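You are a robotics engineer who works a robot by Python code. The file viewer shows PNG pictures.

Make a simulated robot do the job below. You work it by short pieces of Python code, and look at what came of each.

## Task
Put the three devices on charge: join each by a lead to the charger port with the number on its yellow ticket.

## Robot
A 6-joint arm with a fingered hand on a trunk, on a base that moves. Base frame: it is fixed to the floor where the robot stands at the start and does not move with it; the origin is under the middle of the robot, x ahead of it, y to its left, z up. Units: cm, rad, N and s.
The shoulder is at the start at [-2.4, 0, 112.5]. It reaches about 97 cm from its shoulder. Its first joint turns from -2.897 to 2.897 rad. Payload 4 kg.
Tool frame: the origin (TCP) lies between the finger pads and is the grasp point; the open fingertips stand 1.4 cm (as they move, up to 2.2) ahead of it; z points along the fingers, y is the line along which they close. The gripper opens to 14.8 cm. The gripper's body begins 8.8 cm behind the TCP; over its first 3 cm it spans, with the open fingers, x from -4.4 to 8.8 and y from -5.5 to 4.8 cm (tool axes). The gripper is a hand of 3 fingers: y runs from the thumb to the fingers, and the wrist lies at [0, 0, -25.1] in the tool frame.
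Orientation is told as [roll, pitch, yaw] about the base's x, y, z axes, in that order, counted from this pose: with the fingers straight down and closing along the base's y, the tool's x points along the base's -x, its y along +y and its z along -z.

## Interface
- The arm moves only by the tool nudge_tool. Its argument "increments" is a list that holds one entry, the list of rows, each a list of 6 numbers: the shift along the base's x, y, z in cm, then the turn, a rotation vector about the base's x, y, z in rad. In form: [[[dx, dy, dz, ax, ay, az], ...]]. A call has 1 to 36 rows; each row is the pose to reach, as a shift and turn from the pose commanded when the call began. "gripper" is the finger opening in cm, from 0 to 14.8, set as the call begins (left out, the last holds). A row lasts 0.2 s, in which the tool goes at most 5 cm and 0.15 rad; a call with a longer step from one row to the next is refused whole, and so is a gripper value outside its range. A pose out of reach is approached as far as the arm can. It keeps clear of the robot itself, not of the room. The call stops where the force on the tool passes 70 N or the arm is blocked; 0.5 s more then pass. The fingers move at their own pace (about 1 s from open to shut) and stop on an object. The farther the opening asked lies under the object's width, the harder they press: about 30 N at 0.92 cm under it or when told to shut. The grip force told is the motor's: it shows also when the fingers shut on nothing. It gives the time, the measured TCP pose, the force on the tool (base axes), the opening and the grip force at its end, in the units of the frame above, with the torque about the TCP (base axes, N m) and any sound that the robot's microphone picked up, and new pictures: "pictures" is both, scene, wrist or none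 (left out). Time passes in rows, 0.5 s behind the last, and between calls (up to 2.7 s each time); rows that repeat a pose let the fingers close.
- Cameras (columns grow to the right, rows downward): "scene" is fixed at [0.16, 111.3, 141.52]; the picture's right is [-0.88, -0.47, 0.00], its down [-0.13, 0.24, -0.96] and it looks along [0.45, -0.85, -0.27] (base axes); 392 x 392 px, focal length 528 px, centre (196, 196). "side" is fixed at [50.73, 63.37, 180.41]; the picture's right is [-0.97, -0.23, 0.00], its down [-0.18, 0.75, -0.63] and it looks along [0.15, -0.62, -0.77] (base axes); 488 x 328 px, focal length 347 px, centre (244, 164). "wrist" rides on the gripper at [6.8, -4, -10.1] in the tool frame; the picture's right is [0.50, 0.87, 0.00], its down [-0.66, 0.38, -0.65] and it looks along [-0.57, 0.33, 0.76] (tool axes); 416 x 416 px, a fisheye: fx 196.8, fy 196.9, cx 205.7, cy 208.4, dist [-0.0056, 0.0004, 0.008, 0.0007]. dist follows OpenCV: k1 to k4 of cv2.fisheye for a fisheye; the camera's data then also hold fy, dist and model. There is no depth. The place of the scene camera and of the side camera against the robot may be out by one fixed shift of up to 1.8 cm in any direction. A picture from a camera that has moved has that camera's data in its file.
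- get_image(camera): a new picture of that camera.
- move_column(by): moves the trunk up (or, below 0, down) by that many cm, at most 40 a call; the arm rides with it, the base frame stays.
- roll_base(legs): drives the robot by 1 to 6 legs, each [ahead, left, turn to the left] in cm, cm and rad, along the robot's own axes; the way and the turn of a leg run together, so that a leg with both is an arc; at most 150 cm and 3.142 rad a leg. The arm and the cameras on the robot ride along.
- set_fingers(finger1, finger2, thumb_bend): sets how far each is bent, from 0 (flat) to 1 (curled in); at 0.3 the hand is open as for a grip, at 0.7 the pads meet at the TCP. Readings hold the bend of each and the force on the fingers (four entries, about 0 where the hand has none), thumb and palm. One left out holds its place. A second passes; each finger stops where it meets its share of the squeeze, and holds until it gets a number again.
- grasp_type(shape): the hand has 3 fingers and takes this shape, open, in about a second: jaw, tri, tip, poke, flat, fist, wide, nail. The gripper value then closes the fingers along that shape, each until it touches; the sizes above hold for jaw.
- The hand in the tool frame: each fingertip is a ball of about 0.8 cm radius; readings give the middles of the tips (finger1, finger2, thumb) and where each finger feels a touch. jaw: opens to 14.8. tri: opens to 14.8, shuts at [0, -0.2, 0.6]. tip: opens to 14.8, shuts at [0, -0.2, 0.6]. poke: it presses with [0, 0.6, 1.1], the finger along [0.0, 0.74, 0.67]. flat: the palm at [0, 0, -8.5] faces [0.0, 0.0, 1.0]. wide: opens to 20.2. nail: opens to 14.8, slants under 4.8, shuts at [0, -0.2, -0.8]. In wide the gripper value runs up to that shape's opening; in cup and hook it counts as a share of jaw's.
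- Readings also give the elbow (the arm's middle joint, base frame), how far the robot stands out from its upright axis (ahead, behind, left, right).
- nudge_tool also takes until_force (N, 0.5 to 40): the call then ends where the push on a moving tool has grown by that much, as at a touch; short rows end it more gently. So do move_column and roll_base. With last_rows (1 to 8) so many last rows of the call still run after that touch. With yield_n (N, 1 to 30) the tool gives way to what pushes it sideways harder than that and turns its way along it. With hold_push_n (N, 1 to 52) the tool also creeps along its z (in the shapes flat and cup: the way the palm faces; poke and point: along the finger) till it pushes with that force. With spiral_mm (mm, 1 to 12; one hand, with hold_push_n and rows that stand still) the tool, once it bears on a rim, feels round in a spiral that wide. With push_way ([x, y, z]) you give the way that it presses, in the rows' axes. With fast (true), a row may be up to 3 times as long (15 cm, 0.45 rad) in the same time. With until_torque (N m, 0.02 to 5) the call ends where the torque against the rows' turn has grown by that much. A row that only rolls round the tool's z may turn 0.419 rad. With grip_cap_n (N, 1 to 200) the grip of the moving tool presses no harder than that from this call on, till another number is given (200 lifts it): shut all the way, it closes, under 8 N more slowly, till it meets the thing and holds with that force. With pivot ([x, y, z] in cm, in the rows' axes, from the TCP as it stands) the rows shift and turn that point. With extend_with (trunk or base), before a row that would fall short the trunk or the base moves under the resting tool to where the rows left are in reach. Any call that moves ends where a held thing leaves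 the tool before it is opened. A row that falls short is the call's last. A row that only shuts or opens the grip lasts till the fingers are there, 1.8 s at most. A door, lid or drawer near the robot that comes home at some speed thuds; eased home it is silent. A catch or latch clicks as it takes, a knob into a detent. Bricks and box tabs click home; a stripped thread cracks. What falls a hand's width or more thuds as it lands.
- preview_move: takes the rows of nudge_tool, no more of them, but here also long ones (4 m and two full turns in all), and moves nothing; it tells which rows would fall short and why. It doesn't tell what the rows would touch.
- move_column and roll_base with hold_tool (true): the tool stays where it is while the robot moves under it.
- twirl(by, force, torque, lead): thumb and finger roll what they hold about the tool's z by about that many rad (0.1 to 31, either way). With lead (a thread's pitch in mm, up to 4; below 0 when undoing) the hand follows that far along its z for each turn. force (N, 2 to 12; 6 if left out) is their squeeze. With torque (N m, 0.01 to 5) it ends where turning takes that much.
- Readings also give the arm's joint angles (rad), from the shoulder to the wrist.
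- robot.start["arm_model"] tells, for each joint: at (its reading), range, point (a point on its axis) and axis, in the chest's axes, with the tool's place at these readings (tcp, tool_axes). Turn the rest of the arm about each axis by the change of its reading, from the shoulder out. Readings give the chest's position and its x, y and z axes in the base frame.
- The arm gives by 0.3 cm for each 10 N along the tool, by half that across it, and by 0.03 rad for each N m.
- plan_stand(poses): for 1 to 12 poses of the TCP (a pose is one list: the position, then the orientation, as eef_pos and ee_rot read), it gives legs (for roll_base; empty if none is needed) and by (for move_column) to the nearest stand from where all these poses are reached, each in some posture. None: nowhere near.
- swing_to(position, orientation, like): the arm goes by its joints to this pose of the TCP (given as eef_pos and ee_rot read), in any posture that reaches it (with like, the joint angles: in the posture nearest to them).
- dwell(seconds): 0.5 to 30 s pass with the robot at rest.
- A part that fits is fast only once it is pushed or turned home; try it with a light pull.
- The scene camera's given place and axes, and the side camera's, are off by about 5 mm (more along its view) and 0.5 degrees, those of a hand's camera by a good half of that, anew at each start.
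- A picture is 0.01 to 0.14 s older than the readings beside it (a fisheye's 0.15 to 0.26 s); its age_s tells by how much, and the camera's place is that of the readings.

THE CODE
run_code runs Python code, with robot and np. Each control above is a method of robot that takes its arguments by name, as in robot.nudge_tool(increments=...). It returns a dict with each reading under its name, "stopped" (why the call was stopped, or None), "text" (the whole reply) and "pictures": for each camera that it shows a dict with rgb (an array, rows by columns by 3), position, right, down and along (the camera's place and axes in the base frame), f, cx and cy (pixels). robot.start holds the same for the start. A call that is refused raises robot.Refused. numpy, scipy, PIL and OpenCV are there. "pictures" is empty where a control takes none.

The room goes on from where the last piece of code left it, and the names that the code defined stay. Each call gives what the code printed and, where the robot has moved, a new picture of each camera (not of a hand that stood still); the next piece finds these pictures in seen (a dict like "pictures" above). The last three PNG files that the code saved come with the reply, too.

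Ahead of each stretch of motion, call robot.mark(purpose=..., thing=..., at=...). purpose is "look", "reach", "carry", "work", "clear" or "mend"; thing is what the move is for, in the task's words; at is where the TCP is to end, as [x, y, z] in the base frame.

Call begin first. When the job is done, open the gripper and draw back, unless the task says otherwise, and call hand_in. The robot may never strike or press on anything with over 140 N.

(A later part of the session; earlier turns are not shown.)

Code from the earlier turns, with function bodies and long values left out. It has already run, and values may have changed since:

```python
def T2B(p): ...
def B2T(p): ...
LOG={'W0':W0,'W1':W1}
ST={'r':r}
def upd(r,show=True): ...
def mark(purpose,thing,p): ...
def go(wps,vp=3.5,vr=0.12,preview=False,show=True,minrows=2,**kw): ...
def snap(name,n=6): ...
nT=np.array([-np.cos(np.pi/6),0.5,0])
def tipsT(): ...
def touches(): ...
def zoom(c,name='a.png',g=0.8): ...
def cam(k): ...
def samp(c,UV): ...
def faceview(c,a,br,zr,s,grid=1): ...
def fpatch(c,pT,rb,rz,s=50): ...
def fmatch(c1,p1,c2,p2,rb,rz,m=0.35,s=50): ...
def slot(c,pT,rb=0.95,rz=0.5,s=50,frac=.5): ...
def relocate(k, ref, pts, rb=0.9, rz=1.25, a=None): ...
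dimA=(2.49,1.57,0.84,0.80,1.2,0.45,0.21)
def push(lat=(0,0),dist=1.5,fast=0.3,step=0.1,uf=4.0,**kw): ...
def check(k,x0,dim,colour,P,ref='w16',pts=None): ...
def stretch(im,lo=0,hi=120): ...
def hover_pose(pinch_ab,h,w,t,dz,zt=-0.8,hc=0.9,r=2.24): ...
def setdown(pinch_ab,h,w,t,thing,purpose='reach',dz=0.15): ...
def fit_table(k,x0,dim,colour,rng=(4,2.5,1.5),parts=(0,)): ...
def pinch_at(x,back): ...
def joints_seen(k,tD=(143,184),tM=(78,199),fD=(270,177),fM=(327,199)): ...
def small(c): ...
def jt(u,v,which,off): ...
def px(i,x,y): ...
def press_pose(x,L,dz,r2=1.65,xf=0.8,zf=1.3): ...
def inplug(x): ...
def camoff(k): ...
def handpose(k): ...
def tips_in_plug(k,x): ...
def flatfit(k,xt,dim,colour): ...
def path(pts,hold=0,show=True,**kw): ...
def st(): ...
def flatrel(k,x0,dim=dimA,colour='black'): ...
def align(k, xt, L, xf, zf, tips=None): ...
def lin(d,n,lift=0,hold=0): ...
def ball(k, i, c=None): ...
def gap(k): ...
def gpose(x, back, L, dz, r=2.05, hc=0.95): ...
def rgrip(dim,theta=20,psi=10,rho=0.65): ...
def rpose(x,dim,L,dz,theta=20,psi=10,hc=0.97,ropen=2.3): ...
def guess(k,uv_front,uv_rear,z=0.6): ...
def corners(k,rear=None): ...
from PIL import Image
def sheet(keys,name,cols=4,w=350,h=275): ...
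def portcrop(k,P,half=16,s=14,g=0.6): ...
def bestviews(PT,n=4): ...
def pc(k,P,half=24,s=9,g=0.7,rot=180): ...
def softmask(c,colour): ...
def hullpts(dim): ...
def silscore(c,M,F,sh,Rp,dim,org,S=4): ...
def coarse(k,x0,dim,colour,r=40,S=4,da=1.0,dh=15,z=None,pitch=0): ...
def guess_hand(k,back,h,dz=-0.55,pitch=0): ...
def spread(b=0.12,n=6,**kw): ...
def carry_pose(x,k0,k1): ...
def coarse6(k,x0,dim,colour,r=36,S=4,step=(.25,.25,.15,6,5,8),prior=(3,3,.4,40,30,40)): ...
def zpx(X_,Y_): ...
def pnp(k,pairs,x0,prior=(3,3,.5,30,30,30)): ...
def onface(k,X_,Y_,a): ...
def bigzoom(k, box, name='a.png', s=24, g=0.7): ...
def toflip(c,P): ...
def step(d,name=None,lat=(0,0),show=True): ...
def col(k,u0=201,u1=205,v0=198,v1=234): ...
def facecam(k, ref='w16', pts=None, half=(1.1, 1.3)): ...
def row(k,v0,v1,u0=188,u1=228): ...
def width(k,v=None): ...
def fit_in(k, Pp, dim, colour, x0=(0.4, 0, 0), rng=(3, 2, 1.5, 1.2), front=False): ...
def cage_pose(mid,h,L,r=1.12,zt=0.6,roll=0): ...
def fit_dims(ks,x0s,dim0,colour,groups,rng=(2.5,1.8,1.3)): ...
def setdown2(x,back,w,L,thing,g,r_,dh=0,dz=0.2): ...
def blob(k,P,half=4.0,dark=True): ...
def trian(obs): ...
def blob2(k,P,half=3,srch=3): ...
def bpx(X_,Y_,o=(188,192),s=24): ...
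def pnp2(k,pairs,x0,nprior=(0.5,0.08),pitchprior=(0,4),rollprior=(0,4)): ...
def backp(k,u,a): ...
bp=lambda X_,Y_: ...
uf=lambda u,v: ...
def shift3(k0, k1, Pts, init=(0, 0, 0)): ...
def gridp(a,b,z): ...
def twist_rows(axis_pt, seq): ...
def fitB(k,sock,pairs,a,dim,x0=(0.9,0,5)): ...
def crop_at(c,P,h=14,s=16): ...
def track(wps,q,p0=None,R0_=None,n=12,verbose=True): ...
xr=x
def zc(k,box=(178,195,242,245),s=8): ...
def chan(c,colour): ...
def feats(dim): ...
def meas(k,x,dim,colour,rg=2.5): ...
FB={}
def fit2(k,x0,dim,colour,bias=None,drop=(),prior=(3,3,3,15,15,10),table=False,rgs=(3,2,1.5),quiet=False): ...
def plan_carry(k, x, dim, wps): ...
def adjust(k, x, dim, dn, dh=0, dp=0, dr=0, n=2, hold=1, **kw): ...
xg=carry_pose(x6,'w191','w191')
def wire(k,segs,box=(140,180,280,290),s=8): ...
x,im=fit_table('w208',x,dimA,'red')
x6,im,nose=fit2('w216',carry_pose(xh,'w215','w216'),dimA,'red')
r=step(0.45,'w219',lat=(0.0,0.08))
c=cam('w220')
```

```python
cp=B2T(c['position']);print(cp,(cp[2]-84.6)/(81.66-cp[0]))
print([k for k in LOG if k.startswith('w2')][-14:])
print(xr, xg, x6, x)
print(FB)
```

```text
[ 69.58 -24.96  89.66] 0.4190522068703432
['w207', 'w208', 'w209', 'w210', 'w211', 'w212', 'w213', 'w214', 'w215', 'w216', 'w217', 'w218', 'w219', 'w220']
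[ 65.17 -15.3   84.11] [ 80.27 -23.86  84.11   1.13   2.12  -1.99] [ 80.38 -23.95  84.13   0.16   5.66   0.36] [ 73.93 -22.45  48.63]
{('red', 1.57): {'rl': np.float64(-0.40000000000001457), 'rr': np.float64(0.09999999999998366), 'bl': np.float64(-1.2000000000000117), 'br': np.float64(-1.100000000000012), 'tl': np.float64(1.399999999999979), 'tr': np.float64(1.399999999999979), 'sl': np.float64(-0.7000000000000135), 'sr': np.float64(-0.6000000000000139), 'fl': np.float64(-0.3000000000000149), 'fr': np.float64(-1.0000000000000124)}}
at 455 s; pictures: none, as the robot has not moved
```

```python
ims=[]
for k in ['w215','w216','w217','w218','w219','w220']:
    try:
        xf,im,nose=fit2(k,[81.0,-24.1,84.16,2,3,-2],dimA,'red')
        print('   tcp',B2T(handpose(k)[0]))
    except Exception as e: print(k,e)
    ims.append(faceview(cam(k),81.66,(-25.6,-22.6),(82.5,85.5),130))
W=Image.new('RGB',(390*3,390*2))
for i,m in enumerate(ims):W.paste(m,(390*(i%3),390*(i//3)))
W.save('b.png');im.save('a.png')
```

```text
w215 sh [ 79.58 -28.38  87.55] hpr [ 12.66   3.8  -28.42] sd [0.08 0.29 0.2  1.47 1.19 1.31] nose [ 80.36 -28.2   87.6 ]
   res {'rl': -0.5, 'rr': -0.4, 'bl': 0.5, 'br': -0.5, 'tl': -10.1, 'tr': 2.6, 'sl': -1.4, 'sr': 1.2, 'fl': 4.0, 'fr': 1.8}
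   tcp [ 82.5  -29.48  89.01]
w216 sh [ 79.79 -24.    84.33] hpr [ -2.3  -11.03  -1.47] sd [0.35 0.04 0.15 1.43 0.86 2.52] nose [ 80.57 -24.03  84.18]
   res {'rl': -13.1, 'rr': -2.0, 'bl': 8.2, 'br': 5.2, 'tl': -8.2, 'tr': -1.2, 'sl': 0.2, 'sr': 0.0, 'fl': -0.2, 'fr': -0.4}
   tcp [ 79.69 -23.93  83.8 ]
w217 sh [ 80.48 -24.19  84.25] hpr [ 0.11  1.71 -4.23] sd [0.17 0.03 0.07 1.1  0.84 3.21] nose [ 81.28 -24.19  84.27]
   res {'rl': -2.3, 'rr': -1.6, 'bl': 0.5, 'br': 4.4, 'tl': -0.1, 'tr': -10.9, 'sl': 1.1, 'sr': -0.5, 'fl': 0.3, 'fr': 0.2}
   tcp [ 80.34 -24.11  83.69]
w218 sh [ 81.06 -24.16  84.14] hpr [ 2.81  4.97 -1.36] sd [0.09 0.04 0.04 1.05 0.54 1.39] nose [ 81.86 -24.12  84.21]
   res {'rl': 0.4, 'rr': 0.3, 'bl': -0.5, 'br': -0.7, 'tl': 0.5, 'tr': 0.3, 'sl': 0.0, 'sr': -0.3, 'fl': 0.8, 'fr': 1.0}
   tcp [ 80.65 -24.13  83.79]
w219 sh [ 81.17 -24.2   84.11] hpr [ 5.2   3.58 -1.82] sd [0.12 0.05 0.05 1.17 0.62 1.69] nose [ 81.96 -24.12  84.16]
   res {'rl': 0.7, 'rr': 0.7, 'bl': -0.6, 'br': -1.8, 'tl': 0.6, 'tr': 0.6, 'sl': 0.2, 'sr': -0.6, 'fl': 1.0, 'fr': 1.1}
   tcp [ 80.86 -24.2   83.87]
w220 sh [ 81.17 -24.19  84.12] hpr [ 5.19  3.64 -1.63] sd [0.11 0.05 0.05 1.24 0.58 1.67] nose [ 81.96 -24.12  84.17]
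   res {'rl': 0.5, 'rr': 0.5, 'bl': -0.4, 'br': -1.7, 'tl': 0.4, 'tr': 0.6, 'sl': 0.2, 'sr': -0.7, 'fl': 1.1, 'fr': 1.2}
   tcp [ 80.86 -24.2   83.87]
at 455 s; pictures: b.png, a.png
```

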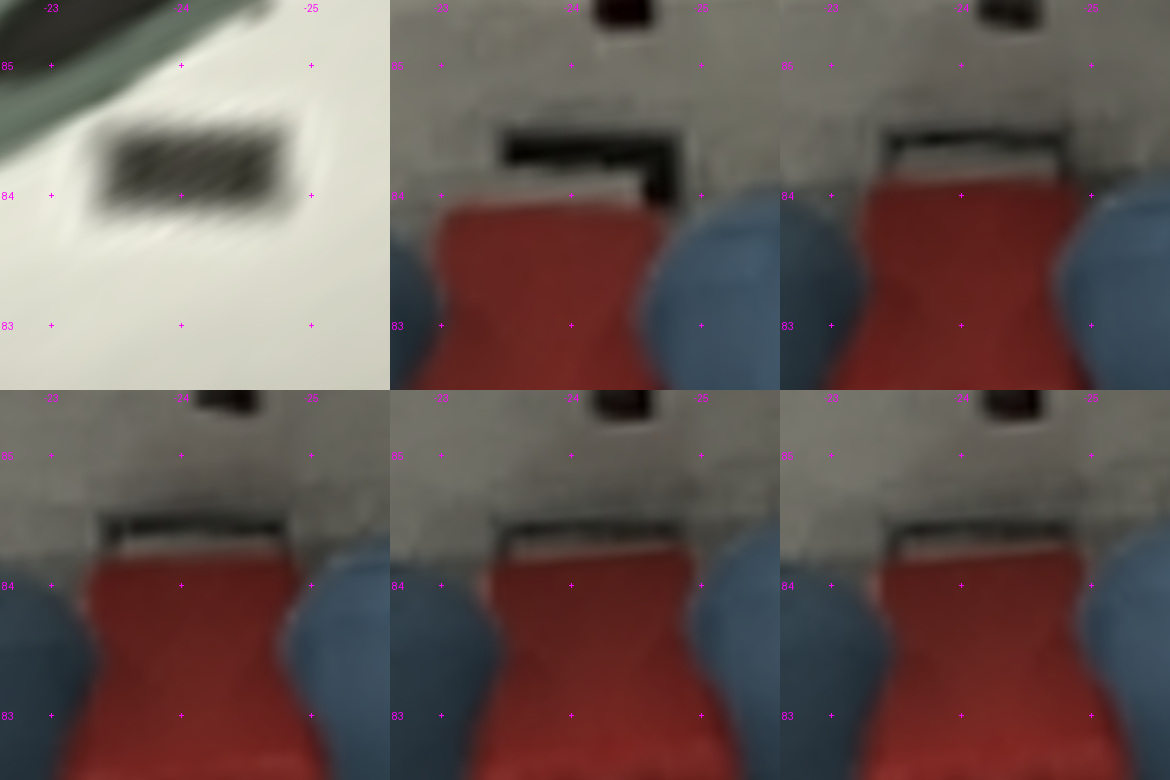

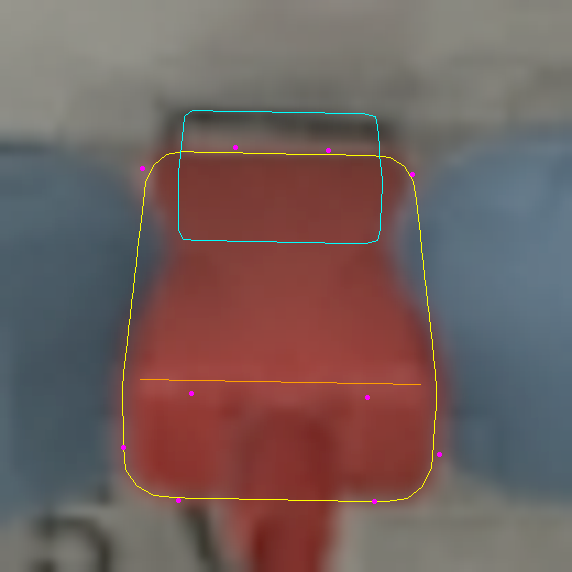

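```python
mark('work','red lead: USB-A plug into port 4',T2B([81.4,-24.1,83.8]))
r=adjust('w220',xf,dimA,(0.2,0,0),dh=-4,dp=-1,dr=2.5,n=4,hold=2)
print([l for l in r['text'].split('\n') if 'hear' in l or 'sound' in l]);st()
snap('w221',6)
xf,im,nose=fit2('w221',xf,dimA,'red');im.save('a.png')
faceview(cam('w221'),81.66,(-26,-22),(82,86),150).save('b.png')
```

```text
t 456.2 stop None TCP_T [ 81.27 -24.06  83.88] rot [0.199, -0.338, -0.204] F_T [-5.64 -1.01 -1.2 ] tq [-0.01, 0.02, 0.01]
   bend [0.72, 0.05, 0.56] ff [9.5, 0.0, 0.1, 0.0, 9.1, 0.0] tips [[1.27, 0.53, -0.91], [-9.48, 5.52, -1.18], [0.0, -1.53, -0.87]] gf 9.6 q [-0.023, 0.527, 0.0, 1.302, -0.01, 0.703, -1.045]
    {'mean force': [-5.82, -2.5, 0.17], 'touch': [[1.11, 0.22, -0.83], None, [0.19, -1.16, -0.92]], "joints allow a turn about the tool's z of": [4.014, -1.92]}
[]
   dist 2.42 r [ 1.38 10.97  1.53] n0 [-0.16 -0.31  0.08] n2 [ 0.19  0.37 -0.05]
w221 sh [ 81.2  -24.16  84.1 ] hpr [ 1.94  1.75 -1.33] sd [0.09 0.07 0.05 1.78 0.62 1.7 ] nose [ 82.   -24.13  84.13]
   res {'rl': 0.6, 'rr': 0.5, 'bl': -0.4, 'br': 0.0, 'tl': 1.0, 'tr': -0.5, 'sl': 0.6, 'sr': -0.7, 'fl': -2.2, 'fr': -1.5}
at 456 s; pictures: scene, wrist, side, a.png, b.png
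```

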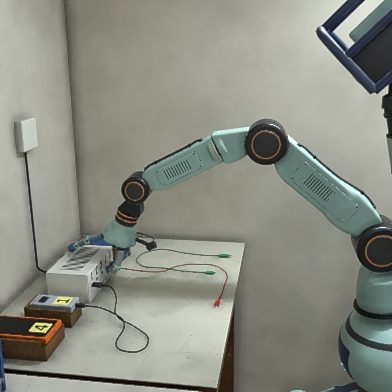

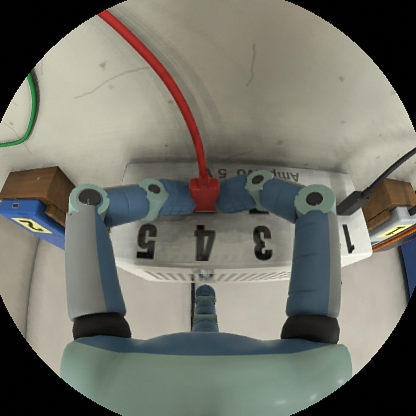

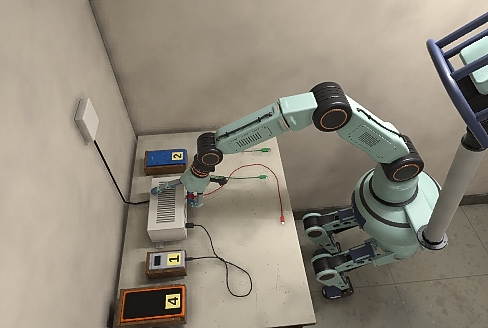

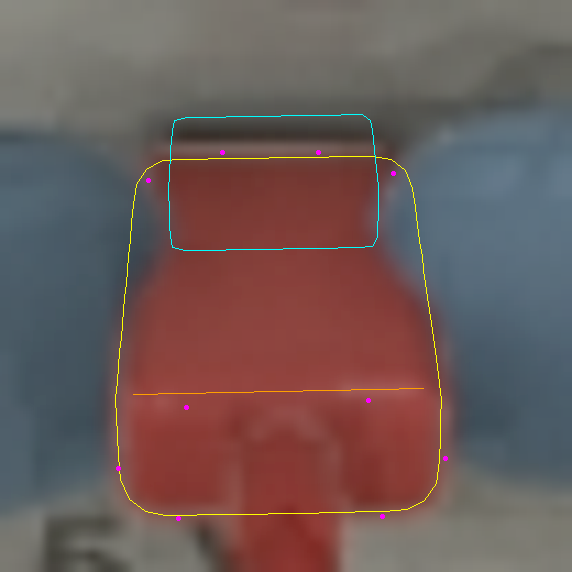

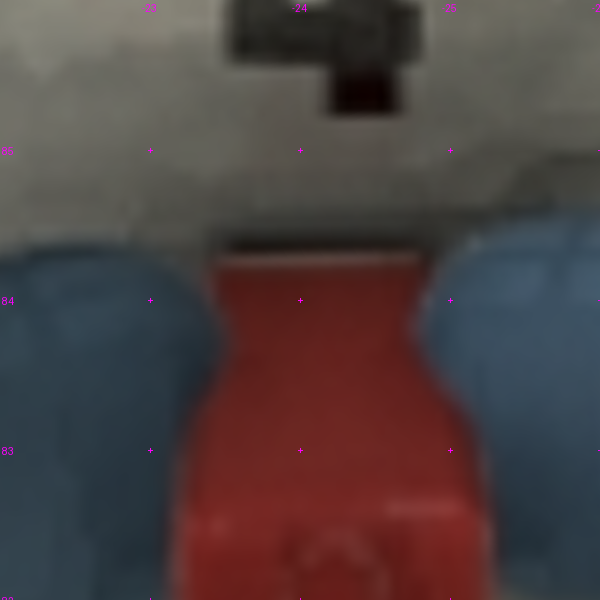

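```python
print(tipsT(),touches())
for k in ['w217','w218','w219','w221']:
    p,R=handpose(k);print(k,B2T(p+LOG[k]['tips']@R.T).round(2).tolist())
print(nT)
print(list(LOG.keys()))
```

```text
[[ 80.13 -22.99  84.4 ]
 [ 90.96 -23.8   89.14]
 [ 80.26 -25.41  84.4 ]] [[80.15, -23.34, 84.32], None, [80.25, -24.99, 84.45]]
w217 [[79.35, -22.92, 84.2], [89.86, -23.02, 89.16], [79.41, -25.39, 84.24]]
w218 [[79.52, -22.8, 84.27], [90.18, -23.03, 89.24], [79.67, -25.58, 84.4]]
w219 [[79.61, -22.92, 84.25], [90.39, -23.1, 89.33], [79.89, -25.65, 84.47]]
w221 [[80.12, -23.02, 84.31], [90.94, -23.85, 89.06], [80.24, -25.44, 84.31]]
[-0.87  0.5   0.  ]
['W0', 'W1', 'w2', 'w3', 'w4', 'w5', 'w6', 'w7', 'w8', 'w9', 'w10', 'w10b', 'w11', 'w12', 'w13', 'w14', 'w15', 'w16', 'w17', 'w18', 'w19', 'w19b', 'w20', 'w21', 'w22', 'w23', 'w23b', 'w24', 'w25', 'w26', 'w27', 'w28', 'w29_0', 'w29_1', 'w30', 'w30b', 'w31', 'w32', 'w32b', 'w33_0', 'w34', 'w35', 'w36', 'w37', 'w38', 'w39', 'w40', 'w41', 'w42', 'w43', 'w44', 'w45', 'w46', 'w47', 'w48', 'w49', 'w50', 'w51', 'w52', 'w53', 'w54', 'w55', 'w56', 'w57', 'w58', 'w59', 'w60', 'w61', 'w62', 'w63', 'w64', 'w65', 'w66', 'w67', 'w68', 'w69', 'w70', 'w71', 'w72', 'w73', 'w74', 'w75', 'w76', 'w77', 'w78', 'w79', 'w80', 'w81', 'w82', 'w83', 'w84', 'w85', 'w86', 'w87', 'w88', 'w89', 'w90', 'w91', 'w92', 'w93', 'w94', 'w95', 'w96', 'w97', 'w98', 'w99', 'w100', 'w101', 'w102', 'w103', 'w104', 'w105', 'w106', 'w107', 'w108', 'w109', 'w110', 'w111', 'w112', 'w113', 'w114', 'w115', 'w116', 's116', 'w117', 'w118', 'w119', 'w120', 'w121', 'w122', 'w123', 'w124', 'w125', 'w126', 'w127', 'w128', 'w129', 'w130', 'w131', 'w132', 'w133', 'w134', 'w135', 'w136', 'w137', 'w138', 'w139', 'w140', 'w141', 'w142', 'w143', 'w144', 'w145', 'w146', 'w147', 'w148', 'w149',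 'w150', 'w151', 'w152', 'w153', 'w154', 'w155', 'w156', 'w157', 'w158', 'w159', 'w160', 'w161', 'w162', 'w163', 'w164', 'w165', 'w166', 'w167', 'w168', 'w169', 'w170', 'w171', 'w172', 'w173', 'w174', 'w175', 'w176', 'w177', 'w178', 's178', 'sc178', 'w179', 'w180', 'w181', 'w182', 'w183', 'w184', 'w185', 'w186', 'w187', 'w188', 'w189', 'w190', 'w191', 'w192', 'w193', 'w194', 'w195', 'w196', 'w197', 'w198', 'w199', 'w200', 'w201', 'w202', 'w203', 'w204', 's204', 'sc204', 'w205', 'w206', 'w207', 'w208', 'w209', 'w210', 'w211', 'w212', 'w213', 'w214', 'w215', 'w216', 'w217', 'w218', 'w219', 'w220', 'w221']
at 456 s; pictures: none, as the robot has not moved
```

```python
ks=[k for k in LOG if k[0]=='w' and k[1:].isdigit() and 100<=int(k[1:])<=150]
for k in ks:
    p,R=handpose(k);t=B2T(p+LOG[k]['tips']@R.T);print(k,B2T(p).round(2),t[0].round(2),t[2].round(2))
```

```text
w100 [ 77.91 -15.13  82.42] [ 75.94 -14.7   81.68] [ 78.8  -16.97  81.63]
w101 [ 77.67 -15.29  82.02] [ 75.7  -14.83  81.27] [ 78.53 -17.15  81.22]
w102 [ 77.62 -15.43  82.  ] [ 75.66 -14.97  81.26] [ 78.48 -17.28  81.21]
w103 [ 77.74 -15.36  81.79] [ 75.78 -14.9   81.04] [ 78.61 -17.21  81.  ]
w104 [ 77.78 -15.4   81.83] [ 75.8  -14.97  81.12] [ 78.62 -17.28  81.07]
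w105 [ 77.63 -15.91  82.09] [ 75.75 -15.2   81.34] [ 78.25 -17.86  81.3 ]
w106 [ 77.51 -15.98  81.71] [ 75.62 -15.31  80.94] [ 78.15 -17.85  81.01]
w107 [ 77.51 -15.98  81.71] [ 75.62 -15.31  80.94] [ 78.15 -17.85  81.01]
w108 [ 77.49 -16.05  81.95] [ 75.98 -15.21  80.89] [ 77.72 -16.77  81.6 ]
w109 [ 77.64 -15.95  82.36] [ 75.25 -15.63  82.52] [ 78.07 -18.39  82.63]
w110 [ 77.48 -15.51  80.63] [ 75.15 -15.19  80.82] [ 77.96 -17.92  80.89]
w111 [ 77.44 -15.6   80.55] [ 75.67 -15.35  81.02] [ 77.69 -17.48  80.93]
w112 [ 77.45 -15.51  82.03] [ 75.76 -15.24  82.47] [ 77.77 -17.38  82.32]
w113 [ 74.21 -13.64  86.82] [ 73.07 -12.24  87.29] [ 73.17 -15.22  87.11]
w114 [ 74.21 -13.64  86.82] [ 73.07 -12.24  87.29] [ 73.17 -15.22  87.11]
w115 [ 79.2  -13.37  86.16] [ 78.08 -11.92  86.51] [ 78.12 -14.91  86.52]
w116 [ 74.6  -13.34  87.04] [ 73.48 -12.02  87.44] [ 73.52 -14.89  87.45]
w117 [ 68.13 -16.66  82.11] [ 67.34 -15.26  82.87] [ 66.97 -18.1   82.69]
w118 [ 66.73 -13.29  81.88] [ 65.21 -12.9   82.71] [ 67.01 -15.12  82.45]
w119 [ 66.85 -13.14  80.75] [ 65.35 -12.73  81.62] [ 67.14 -14.96  81.34]
w120 [ 66.77 -13.22  83.28] [ 64.45 -12.59  84.02] [ 67.23 -15.84  83.74]
w121 [ 67.64 -12.49  80.78] [ 65.31 -12.1   81.05] [ 68.11 -14.78  81.  ]
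w122 [ 67.44 -12.72  80.5 ] [ 65.77 -12.45  81.11] [ 67.65 -14.46  81.01]
w123 [ 68.98 -12.39  82.37] [ 67.31 -12.13  82.98] [ 69.24 -14.09  82.78]
w124 [ 70.51 -13.22  82.14] [ 69.56 -11.89  82.7 ] [ 69.4  -14.62  82.39]
w125 [ 70.5  -13.22  82.14] [ 69.65 -11.82  82.84] [ 69.43 -14.54  82.36]
w126 [ 70.5  -13.22  82.14] [ 69.68 -11.86  82.83] [ 69.43 -14.52  82.47]
w127 [ 79.66 -13.14  84.09] [ 78.73 -11.77  84.59] [ 78.6  -14.45  84.43]
w128 [ 80.74 -13.3   83.88] [ 79.72 -11.97  84.25] [ 79.69 -14.62  84.22]
w129 [ 80.84 -13.26  83.95] [ 79.87 -11.99  84.3 ] [ 79.78 -14.57  84.3 ]
w130 [ 81.04 -13.25  83.98] [ 79.9  -11.89  84.29] [ 79.98 -14.56  84.33]
w131 [ 81.31 -13.18  83.95] [ 80.18 -11.8   84.31] [ 80.26 -14.49  84.29]
w132 [ 81.14 -13.23  83.96] [ 80.05 -11.85  84.44] [ 80.08 -14.54  84.3 ]
w133 [ 81.2  -13.26  83.9 ] [ 80.16 -11.93  84.2 ] [ 80.17 -14.48  84.32]
w134 [ 81.45 -13.31  83.77] [ 80.21 -11.98  84.13] [ 80.36 -14.61  84.04]
w135 [ 81.41 -13.33  83.76] [ 80.16 -12.    84.12] [ 80.32 -14.64  84.03]
w136 [ 81.39 -13.25  83.95] [79.66 -9.98 83.04] [ 79.5  -17.67  82.18]
w137 [ 77.56 -13.35  84.95] [ 77.18 -12.19  84.  ] [ 77.21 -14.56  84.05]
w138 [ 77.76 -13.32  84.99] [ 77.52 -12.21  84.24] [ 77.41 -14.53  84.09]
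w139 [ 78.03 -13.33  84.98] [ 77.78 -12.21  84.24] [ 77.73 -14.33  84.27]
w140 [ 78.11 -13.28  84.9 ] [ 77.94 -12.2   84.14] [ 77.97 -14.22  84.06]
w141 [ 78.31 -13.37  84.9 ] [ 78.03 -12.43  84.13] [ 77.96 -14.47  84.17]
w142 [ 78.63 -13.23  85.08] [ 78.58 -11.83  84.26] [ 78.47 -13.77  84.78]
w143 [ 79.1  -13.1   84.92] [ 78.46 -11.04  83.91] [ 78.34 -15.1   83.82]
w144 [ 80.26 -13.36  85.18] [ 80.   -11.71  84.14] [ 79.94 -14.58  84.25]
w145 [ 80.21 -13.45  85.09] [ 80.1  -11.82  84.03] [ 79.95 -14.52  84.25]
w146 [ 80.07 -13.43  85.17] [ 79.97 -11.8   84.11] [ 79.82 -14.51  84.33]
w147 [ 79.87 -13.35  85.08] [ 79.04 -11.03  83.86] [ 78.92 -15.7   83.99]
w148 [ 72.4  -35.4   83.01] [ 74.06 -33.8   83.21] [ 70.3  -34.4   83.18]
w149 [ 72.99 -35.49  80.72] [ 73.97 -33.77  81.03] [ 71.15 -34.92  81.01]
w150 [ 72.83 -35.25  80.35] [ 73.69 -34.15  80.96] [ 71.65 -34.83  80.74]
at 456 s; pictures: none, as the robot has not moved
```

```python
ks=['w131','w135','w136','w137','w139','w141','w142','w143']
W=Image.new('RGB',(300*4,300*2))
for i,k in enumerate(ks):W.paste(faceview(cam(k),81.66,(-15.3,-11.3),(81.5,85.5),75),(300*(i%4),300*(i//4)))
W.save('b.png')
```

```text
at 456 s; pictures: b.png
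```

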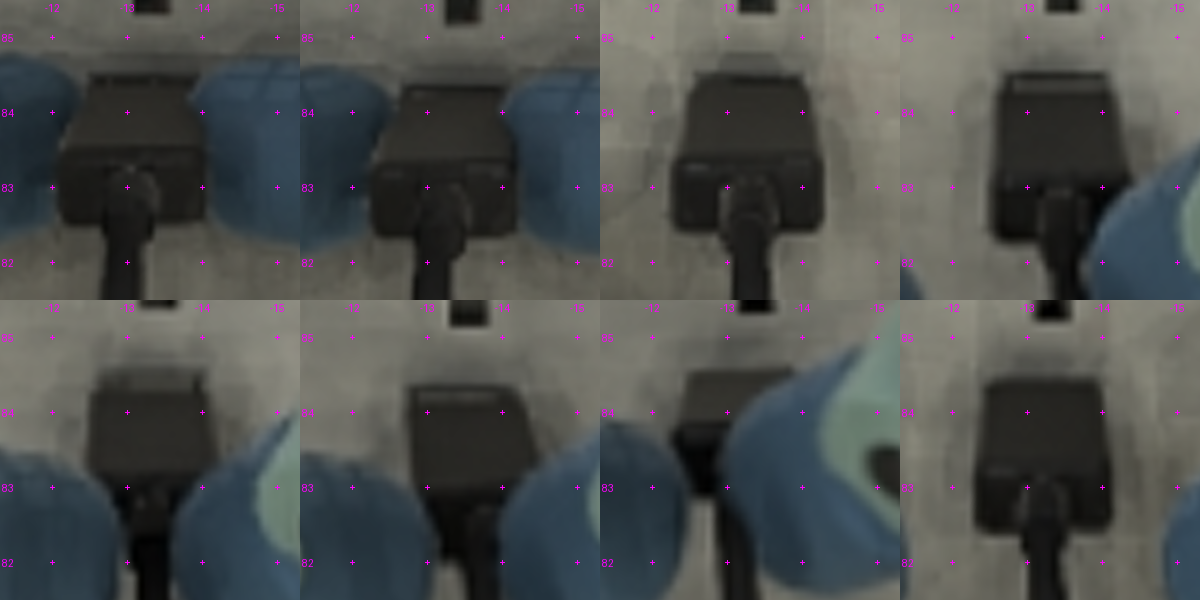

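```python
pc,Rc=cage_pose([77.35,-24.12,84.12],0,28)
mark('work','red lead: press the USB-A plug home in port 4',pc)
r=upd(robot.set_fingers(finger1=0.47,thumb_bend=0.47));print(tipsT())
snap('w222',4)
xf,im,nose=fit2('w222',xf,dimA,'red');im.save('a.png')
faceview(cam('w222'),81.66,(-26,-22),(82,86),150).save('b.png')
```

```text
t 457.5 stop None TCP_T [ 81.65 -24.07  83.83] rot [0.201, -0.341, -0.206] F_T [-1.2  0.2  0.3] tq [-0.01, 0.03, -0.01]
   bend [0.57, 0.05, 0.47] ff [0.0, 0.1, 0.1, 0.1, 0.1, 0.0] tips [[3.13, 1.85, -0.25], [-9.48, 5.52, -1.18], [-0.03, -4.73, 0.53]] gf 0.0 q [-0.023, 0.531, 0.0, 1.297, -0.01, 0.705, -1.045]
    {'mean force': [-1.39, -0.17, 0.18]}
[[ 79.84 -20.94  83.36]
 [ 91.32 -23.82  89.13]
 [ 79.77 -28.22  82.46]]
w222 sh [ 81.43 -24.14  84.1 ] hpr [ 4.15  3.12 -1.18] sd [0.12 0.04 0.06 1.02 0.69 1.79] nose [ 82.22 -24.08  84.15]
   res {'rl': 0.8, 'rr': 0.9, 'bl': -0.9, 'br': -1.4, 'tl': 0.8, 'tr': 0.5, 'sl': 0.3, 'sr': -1.0, 'fl': 0.8, 'fr': 0.8}
at 457 s; pictures: scene, wrist, side, a.png, b.png
```

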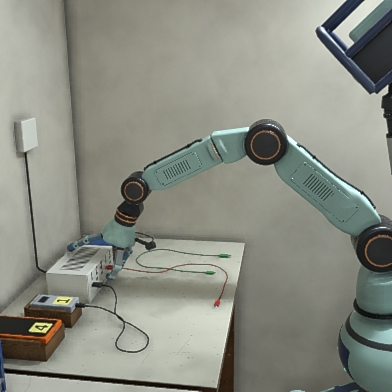

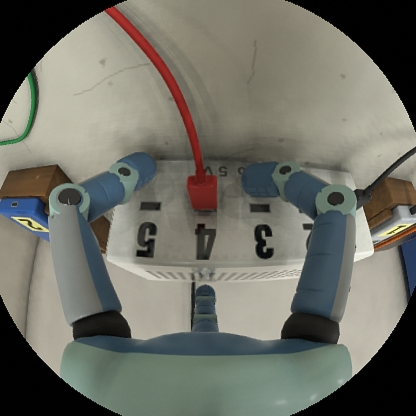

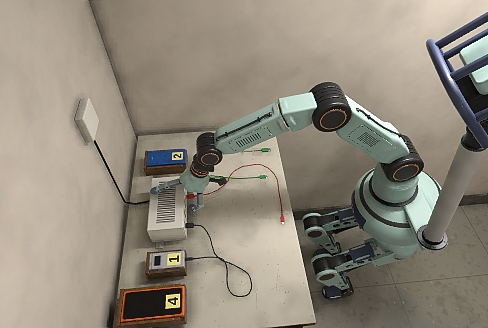

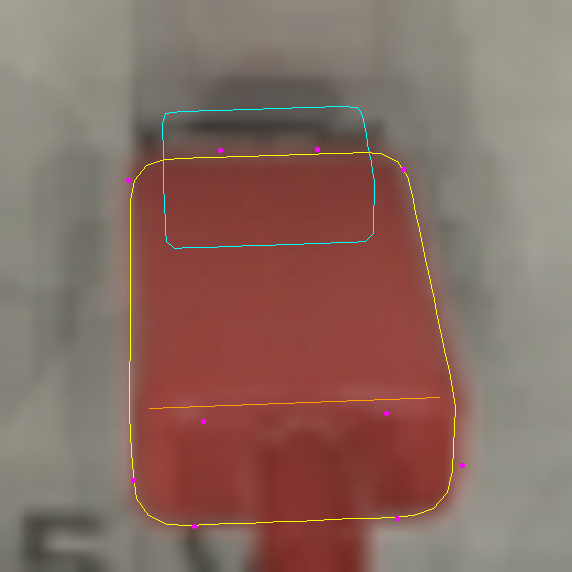

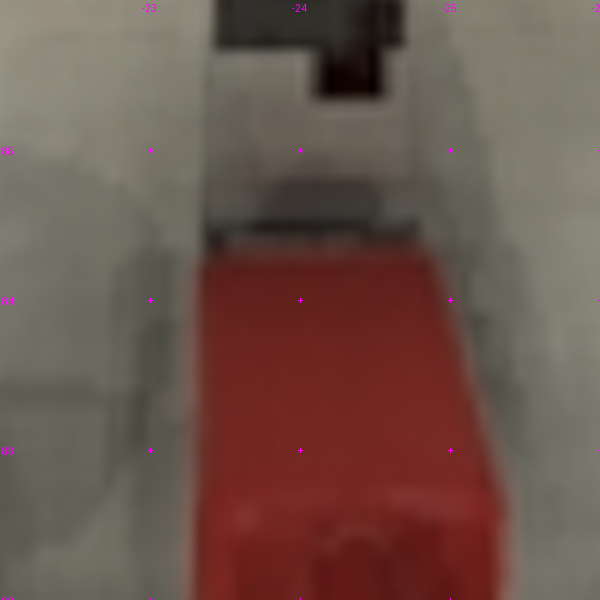

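```python
pc,Rc=cage_pose([77.35,-24.2,84.1],0,28)
r=go([(pc,Rc)],vp=1.5,vr=0.06,grip_cap_n=30);print(tipsT())
r=upd(robot.set_fingers(finger1=0.688,thumb_bend=0.689));print(tipsT(),touches())
snap('w223',4)
faceview(cam('w223'),79,(-27,-21),(81,87),120).save('b.png')
```

```text
t 458.8 stop None TCP_T [ 77.2  -24.2   84.98] rot [0.261, -0.416, -0.244] F_T [-0.63  0.64 -0.7 ] tq [-0.03, 0.02, -0.03]
   bend [0.47, 0.0, 0.41] ff [0.0, 0.1, 0.1, 0.0, 0.1, 0.0] tips [[4.42, 2.55, 0.56], [-9.75, 5.59, -1.41], [-0.01, -4.77, 0.56]] gf 0.1 q [-0.023, 0.367, 0.0, 1.593, -0.021, 0.476, -1.018]
    {"joints allow a turn about the tool's z of": [4.014, -1.92]}
[[ 75.19 -19.79  83.3 ]
 [ 86.47 -24.22  91.49]
 [ 75.37 -28.34  83.36]]
t 459.9 stop None TCP_T [ 77.23 -24.2   84.95] rot [0.258, -0.415, -0.244] F_T [ 0.07  0.51 -0.4 ] tq [0.05, -0.01, 0.01]
   bend [0.65, 0.0, 0.68] ff [0.0, 0.0, 0.0, 0.0, 0.1, 0.0] tips [[1.42, 0.83, 0.77], [-9.75, 5.59, -1.41], [0.06, -1.21, 0.61]] gf 0.0 q [-0.023, 0.368, 0.0, 1.59, -0.021, 0.48, -1.018]
    {'mean force': [-0.08, 0.04, 0.1]}
[[ 76.87 -22.77  83.89]
 [ 86.52 -24.22  91.43]
 [ 76.93 -25.22  84.1 ]] []
at 460 s; pictures: scene, wrist, side, b.png
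```

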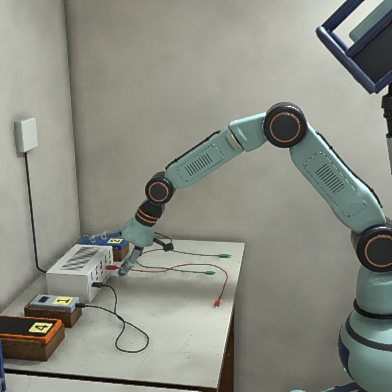

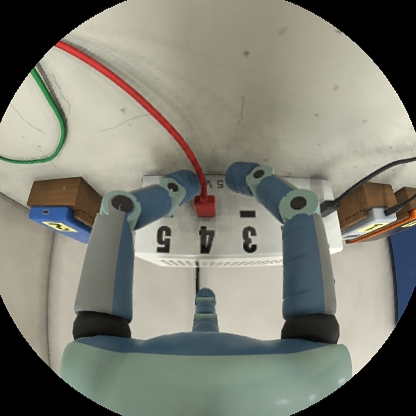

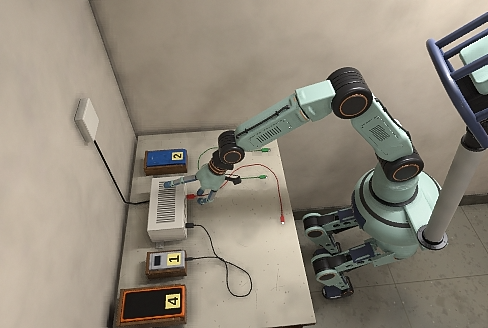

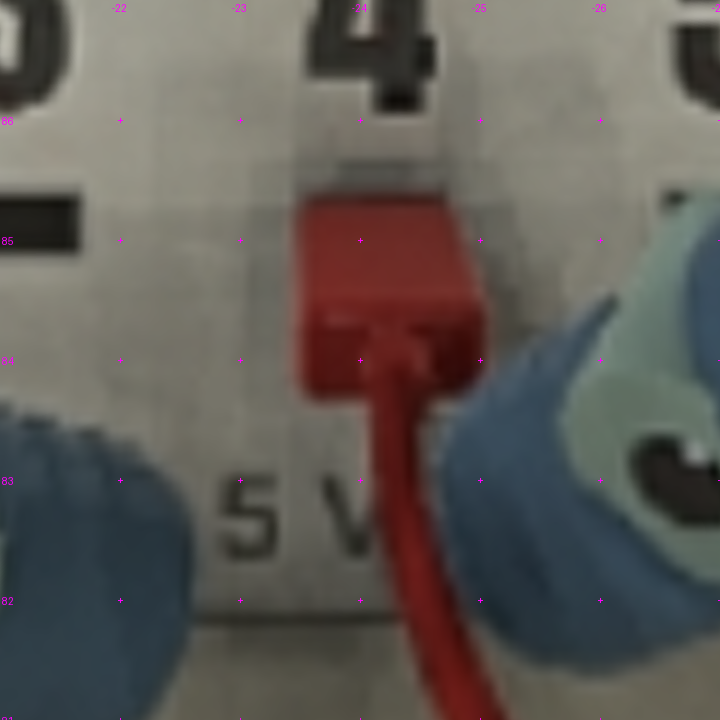

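```python
r=step(0.95,'w224',lat=(-0.03,0.0));print(tipsT(),touches(),r['bend'])
faceview(cam('w224'),79,(-27,-21),(81,87),120).save('b.png')
```

```text
t 460.8 None TCP [ 78.34 -24.34  84.85] F [-1.04  0.68  0.2 ] mean [-1.04  0.68  0.2 ] ff [0.6, 0.1, 0.0, 0.0, 0.3, 0.0] [1.05, 0.58, 0.59] [0.06, -1.21, 0.61] []
[[ 78.07 -23.32  84.04]
 [ 87.63 -24.36  91.33]
 [ 78.05 -25.36  84.  ]] [[78.86, -23.54, 84.03], None, None] [0.68, 0.0, 0.68]
at 461 s; pictures: scene, wrist, side, b.png
```

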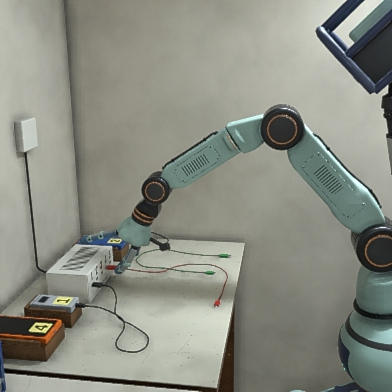

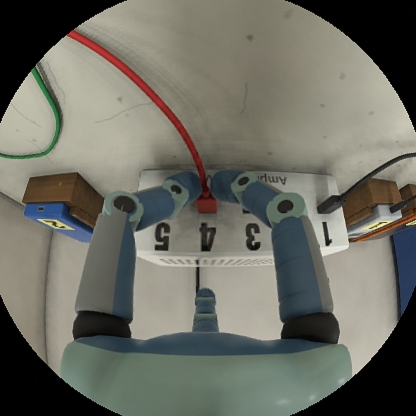

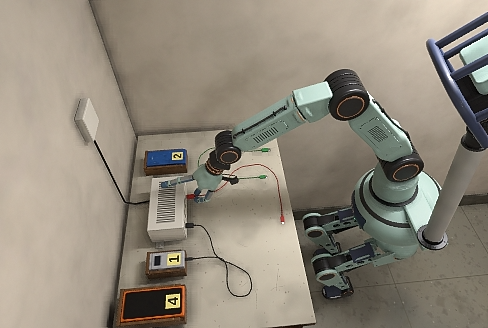

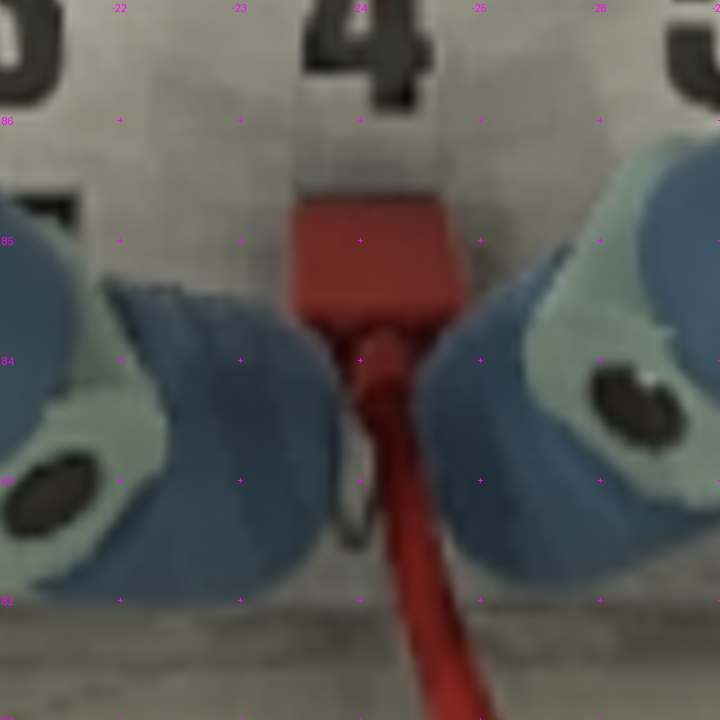

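```python
r=step(0.6,'w225',lat=(0.04,0.08));print(tipsT(),touches(),r['bend'])
faceview(cam('w225'),79,(-27,-21),(81,87),120).save('b.png')
```

```text
t 461.9 None TCP [ 78.64 -24.34  85.01] F [-9.37 -1.1  -0.1 ] mean [-9.37 -1.1  -0.1 ] ff [2.6, 0.0, 0.0, 0.1, 7.7, 0.0] [0.82, 0.88, 0.65] [-0.03, -1.29, 0.63] []
[[ 78.7  -23.17  84.31]
 [ 87.96 -24.34  91.45]
 [ 78.39 -25.47  84.16]] [[78.73, -23.85, 84.21], None, [78.93, -25.38, 84.23]] [0.68, 0.0, 0.68]
at 462 s; pictures: scene, wrist, side, b.png
```

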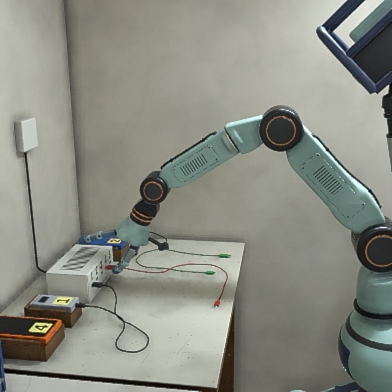

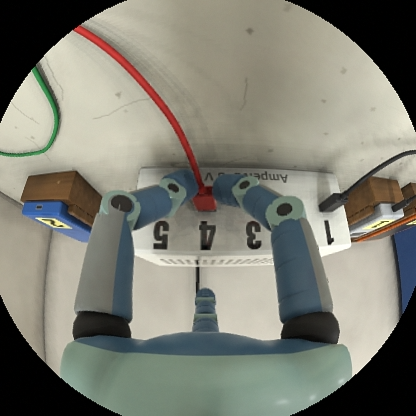

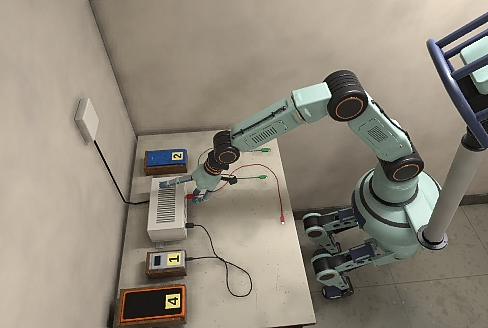

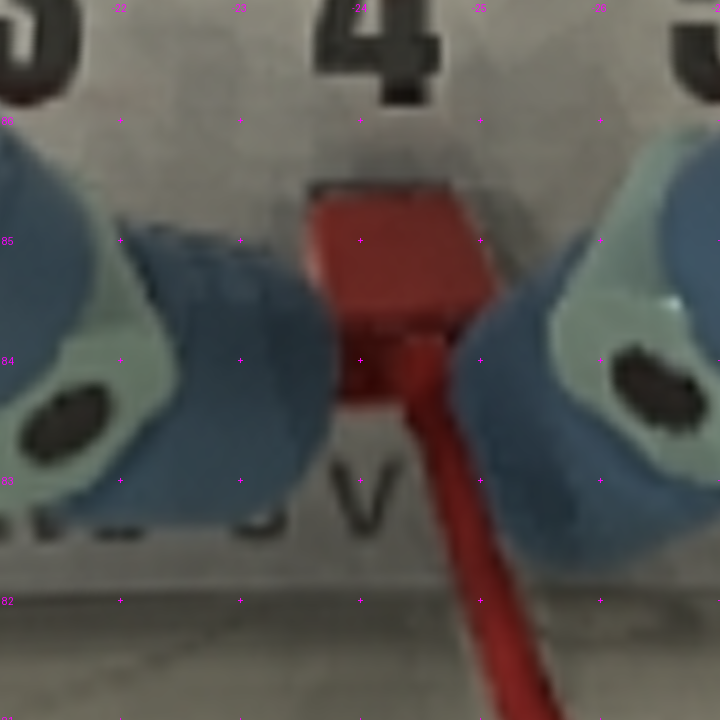

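```python
r=step(-0.75,lat=(0.12,0.0));print(tipsT(),touches(),r['bend'])
r=upd(robot.set_fingers(finger1=0.718,thumb_bend=0.71));print(tipsT(),touches())
snap('w226',6)
faceview(cam('w226'),79,(-27,-21),(81,87),120).save('b.png')
```

```text
t 463.0 None TCP [ 78.29 -24.06  84.96] F [ 0.97 -0.55 -0.6 ] mean [ 0.97 -0.55 -0.6 ] ff [0.0, 0.1, 0.0, 0.1, 0.0, 0.0] [1.22, 0.42, 0.55] [-0.03, -1.29, 0.63] []
[[ 77.8  -23.09  84.08]
 [ 87.57 -24.09  91.47]
 [ 78.04 -25.19  84.11]] [] [0.68, 0.0, 0.68]
t 464.3 stop None TCP_T [ 78.1  -23.99  84.98] rot [0.259, -0.413, -0.243] F_T [-3.63  0.83 -0.1 ] tq [0.02, 0.05, 0.03]
   bend [0.71, 0.0, 0.72] ff [1.6, 0.0, 0.1, 0.0, 0.0, 0.0] tips [[0.53, 0.37, 0.41], [-9.75, 5.59, -1.41], [0.05, -0.64, 0.46]] gf 0.8 q [-0.026, 0.386, 0.0, 1.557, -0.023, 0.496, -1.012]
    {'mean force': [-2.4, -0.98, -0.14], 'touch': [[-0.03, 0.42, 0.75], None, None]}
[[ 78.04 -23.41  84.49]
 [ 87.39 -24.01  91.45]
 [ 77.99 -24.52  84.4 ]] [[78.65, -23.64, 84.43], None, None]
at 464 s; pictures: scene, wrist, side, b.png
```

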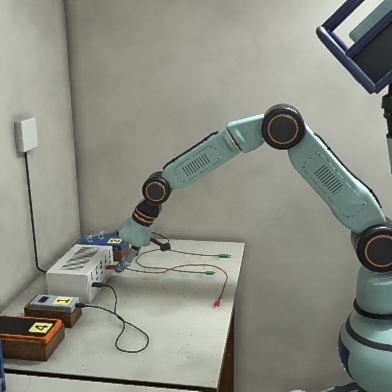

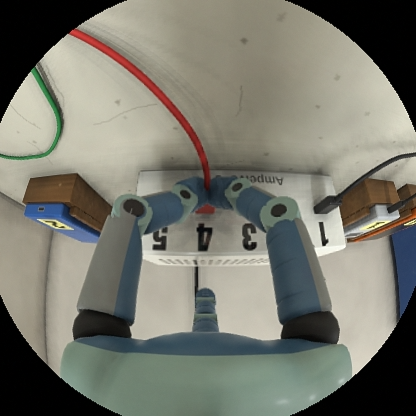

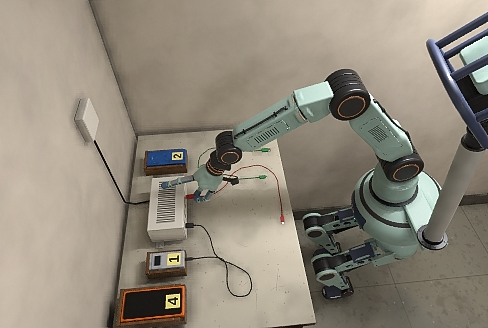

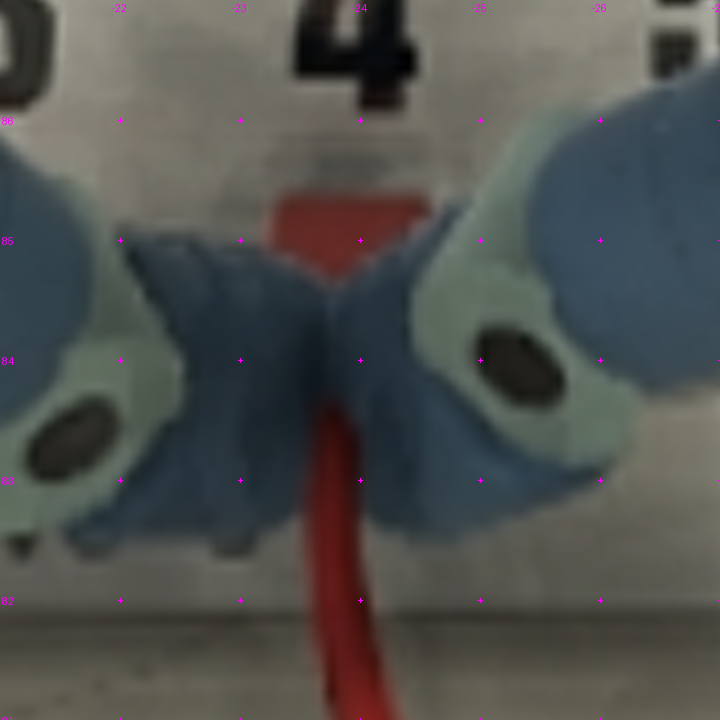

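```python
r=step(0.6,'w227',lat=(-0.08,-0.25));print(tipsT(),touches(),r['bend'])
faceview(cam('w227'),79,(-27,-21),(81,87),120).save('b.png')
```

```text
t 465.4 None TCP [ 78.5  -24.21  84.78] F [-8.99 -0.6   0.6 ] mean [-8.99 -0.6   0.6 ] ff [5.2, 0.0, 0.0, 0.0, 5.8, 0.1] [0.54, 0.55, 0.45] [0.03, -0.43, 0.28] ['heard: snap']
[[ 78.53 -23.46  84.29]
 [ 87.81 -24.23  91.23]
 [ 78.41 -24.56  84.42]] [[78.95, -23.63, 84.33], None, [78.93, -24.46, 84.47]] [0.71, 0.0, 0.71]
at 465 s; pictures: scene, wrist, side, b.png
```

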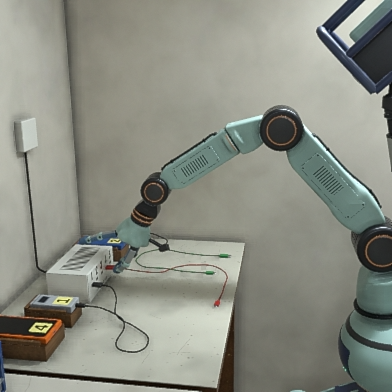

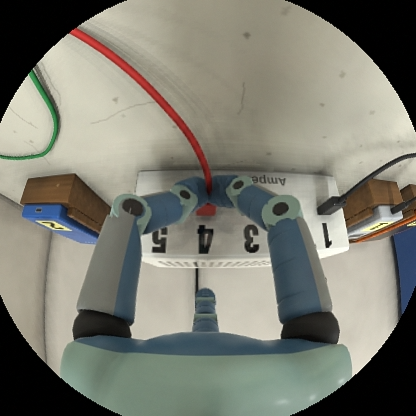

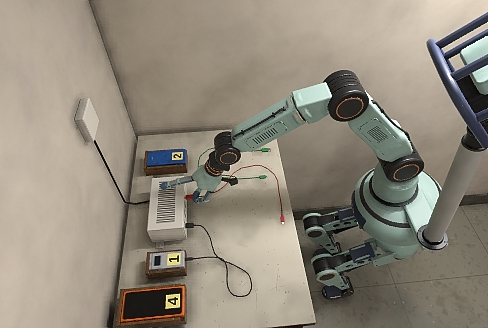

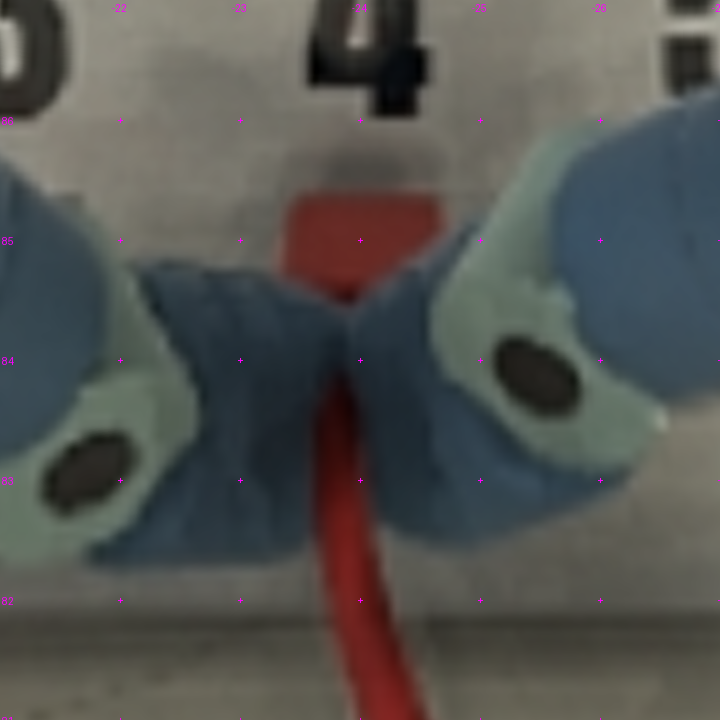

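```python
pc,Rc=cage_pose([80.0,-24.05,84.2],0,28,r=1.6)
mark('work','red lead: light pull on the USB-A plug in port 4',pc)
r=upd(robot.set_fingers(finger1=0.6,thumb_bend=0.6));print(tipsT())
snap('w228',4)
r=go([(pc,Rc)],vp=1.0,grip_cap_n=10);print(tipsT(),touches())
snap('w229',6)
xf,im,nose=fit2('w229',[81.6,-24.05,84.16,0,2,0],dimA,'red');im.save('a.png')
faceview(cam('w229'),81.66,(-27,-21),(81,87),120).save('b.png')
```

```text
t 466.4 stop None TCP_T [ 78.82 -24.17  84.66] rot [0.26, -0.415, -0.243] F_T [0.13 0.06 0.8 ] tq [-0.01, -0.01, 0.01]
   bend [0.6, 0.0, 0.6] ff [0.0, 0.0, 0.0, 0.0, 0.0, 0.0] tips [[2.26, 1.41, 0.55], [-9.75, 5.59, -1.41], [-0.02, -2.61, 0.63]] gf 0.1 q [-0.024, 0.405, 0.0, 1.532, -0.021, 0.499, -1.016]
    {'mean force': [-1.81, -0.56, 0.07]}
[[ 77.96 -21.82  83.59]
 [ 88.1  -24.18  91.15]
 [ 77.98 -26.44  83.5 ]]
t 467.5 stop None TCP_T [ 80.47 -24.05  85.16] rot [0.26, -0.415, -0.253] F_T [ 0.53 -0.29 -0.4 ] tq [0.01, -0.01, 0.02]
   bend [0.6, 0.0, 0.6] ff [0.0, 0.0, 0.1, 0.1, 0.0, 0.0] tips [[2.3, 1.29, 0.68], [-9.75, 5.59, -1.41], [-0.02, -2.61, 0.63]] gf 0.0 q [-0.028, 0.438, 0.0, 1.456, -0.033, 0.545, -0.997]
    {"joints allow a turn about the tool's z of": [4.014, -1.92]}
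[[ 79.61 -21.78  83.93]
 [ 89.75 -24.16  91.65]
 [ 79.61 -26.31  84.  ]] []
w229 sh [ 81.79 -24.18  84.19] hpr [ 0.97  1.5  -2.45] sd [0.11 0.04 0.05 1.07 0.56 1.35] nose [ 82.59 -24.16  84.21]
   res {'rl': 0.1, 'rr': 0.0, 'bl': -0.3, 'br': -0.2, 'tl': 0.5, 'tr': -0.1, 'sl': 0.3, 'sr': -0.4, 'fl': 0.8, 'fr': 0.8}
at 468 s; pictures: scene, wrist, side, a.png, b.png
```

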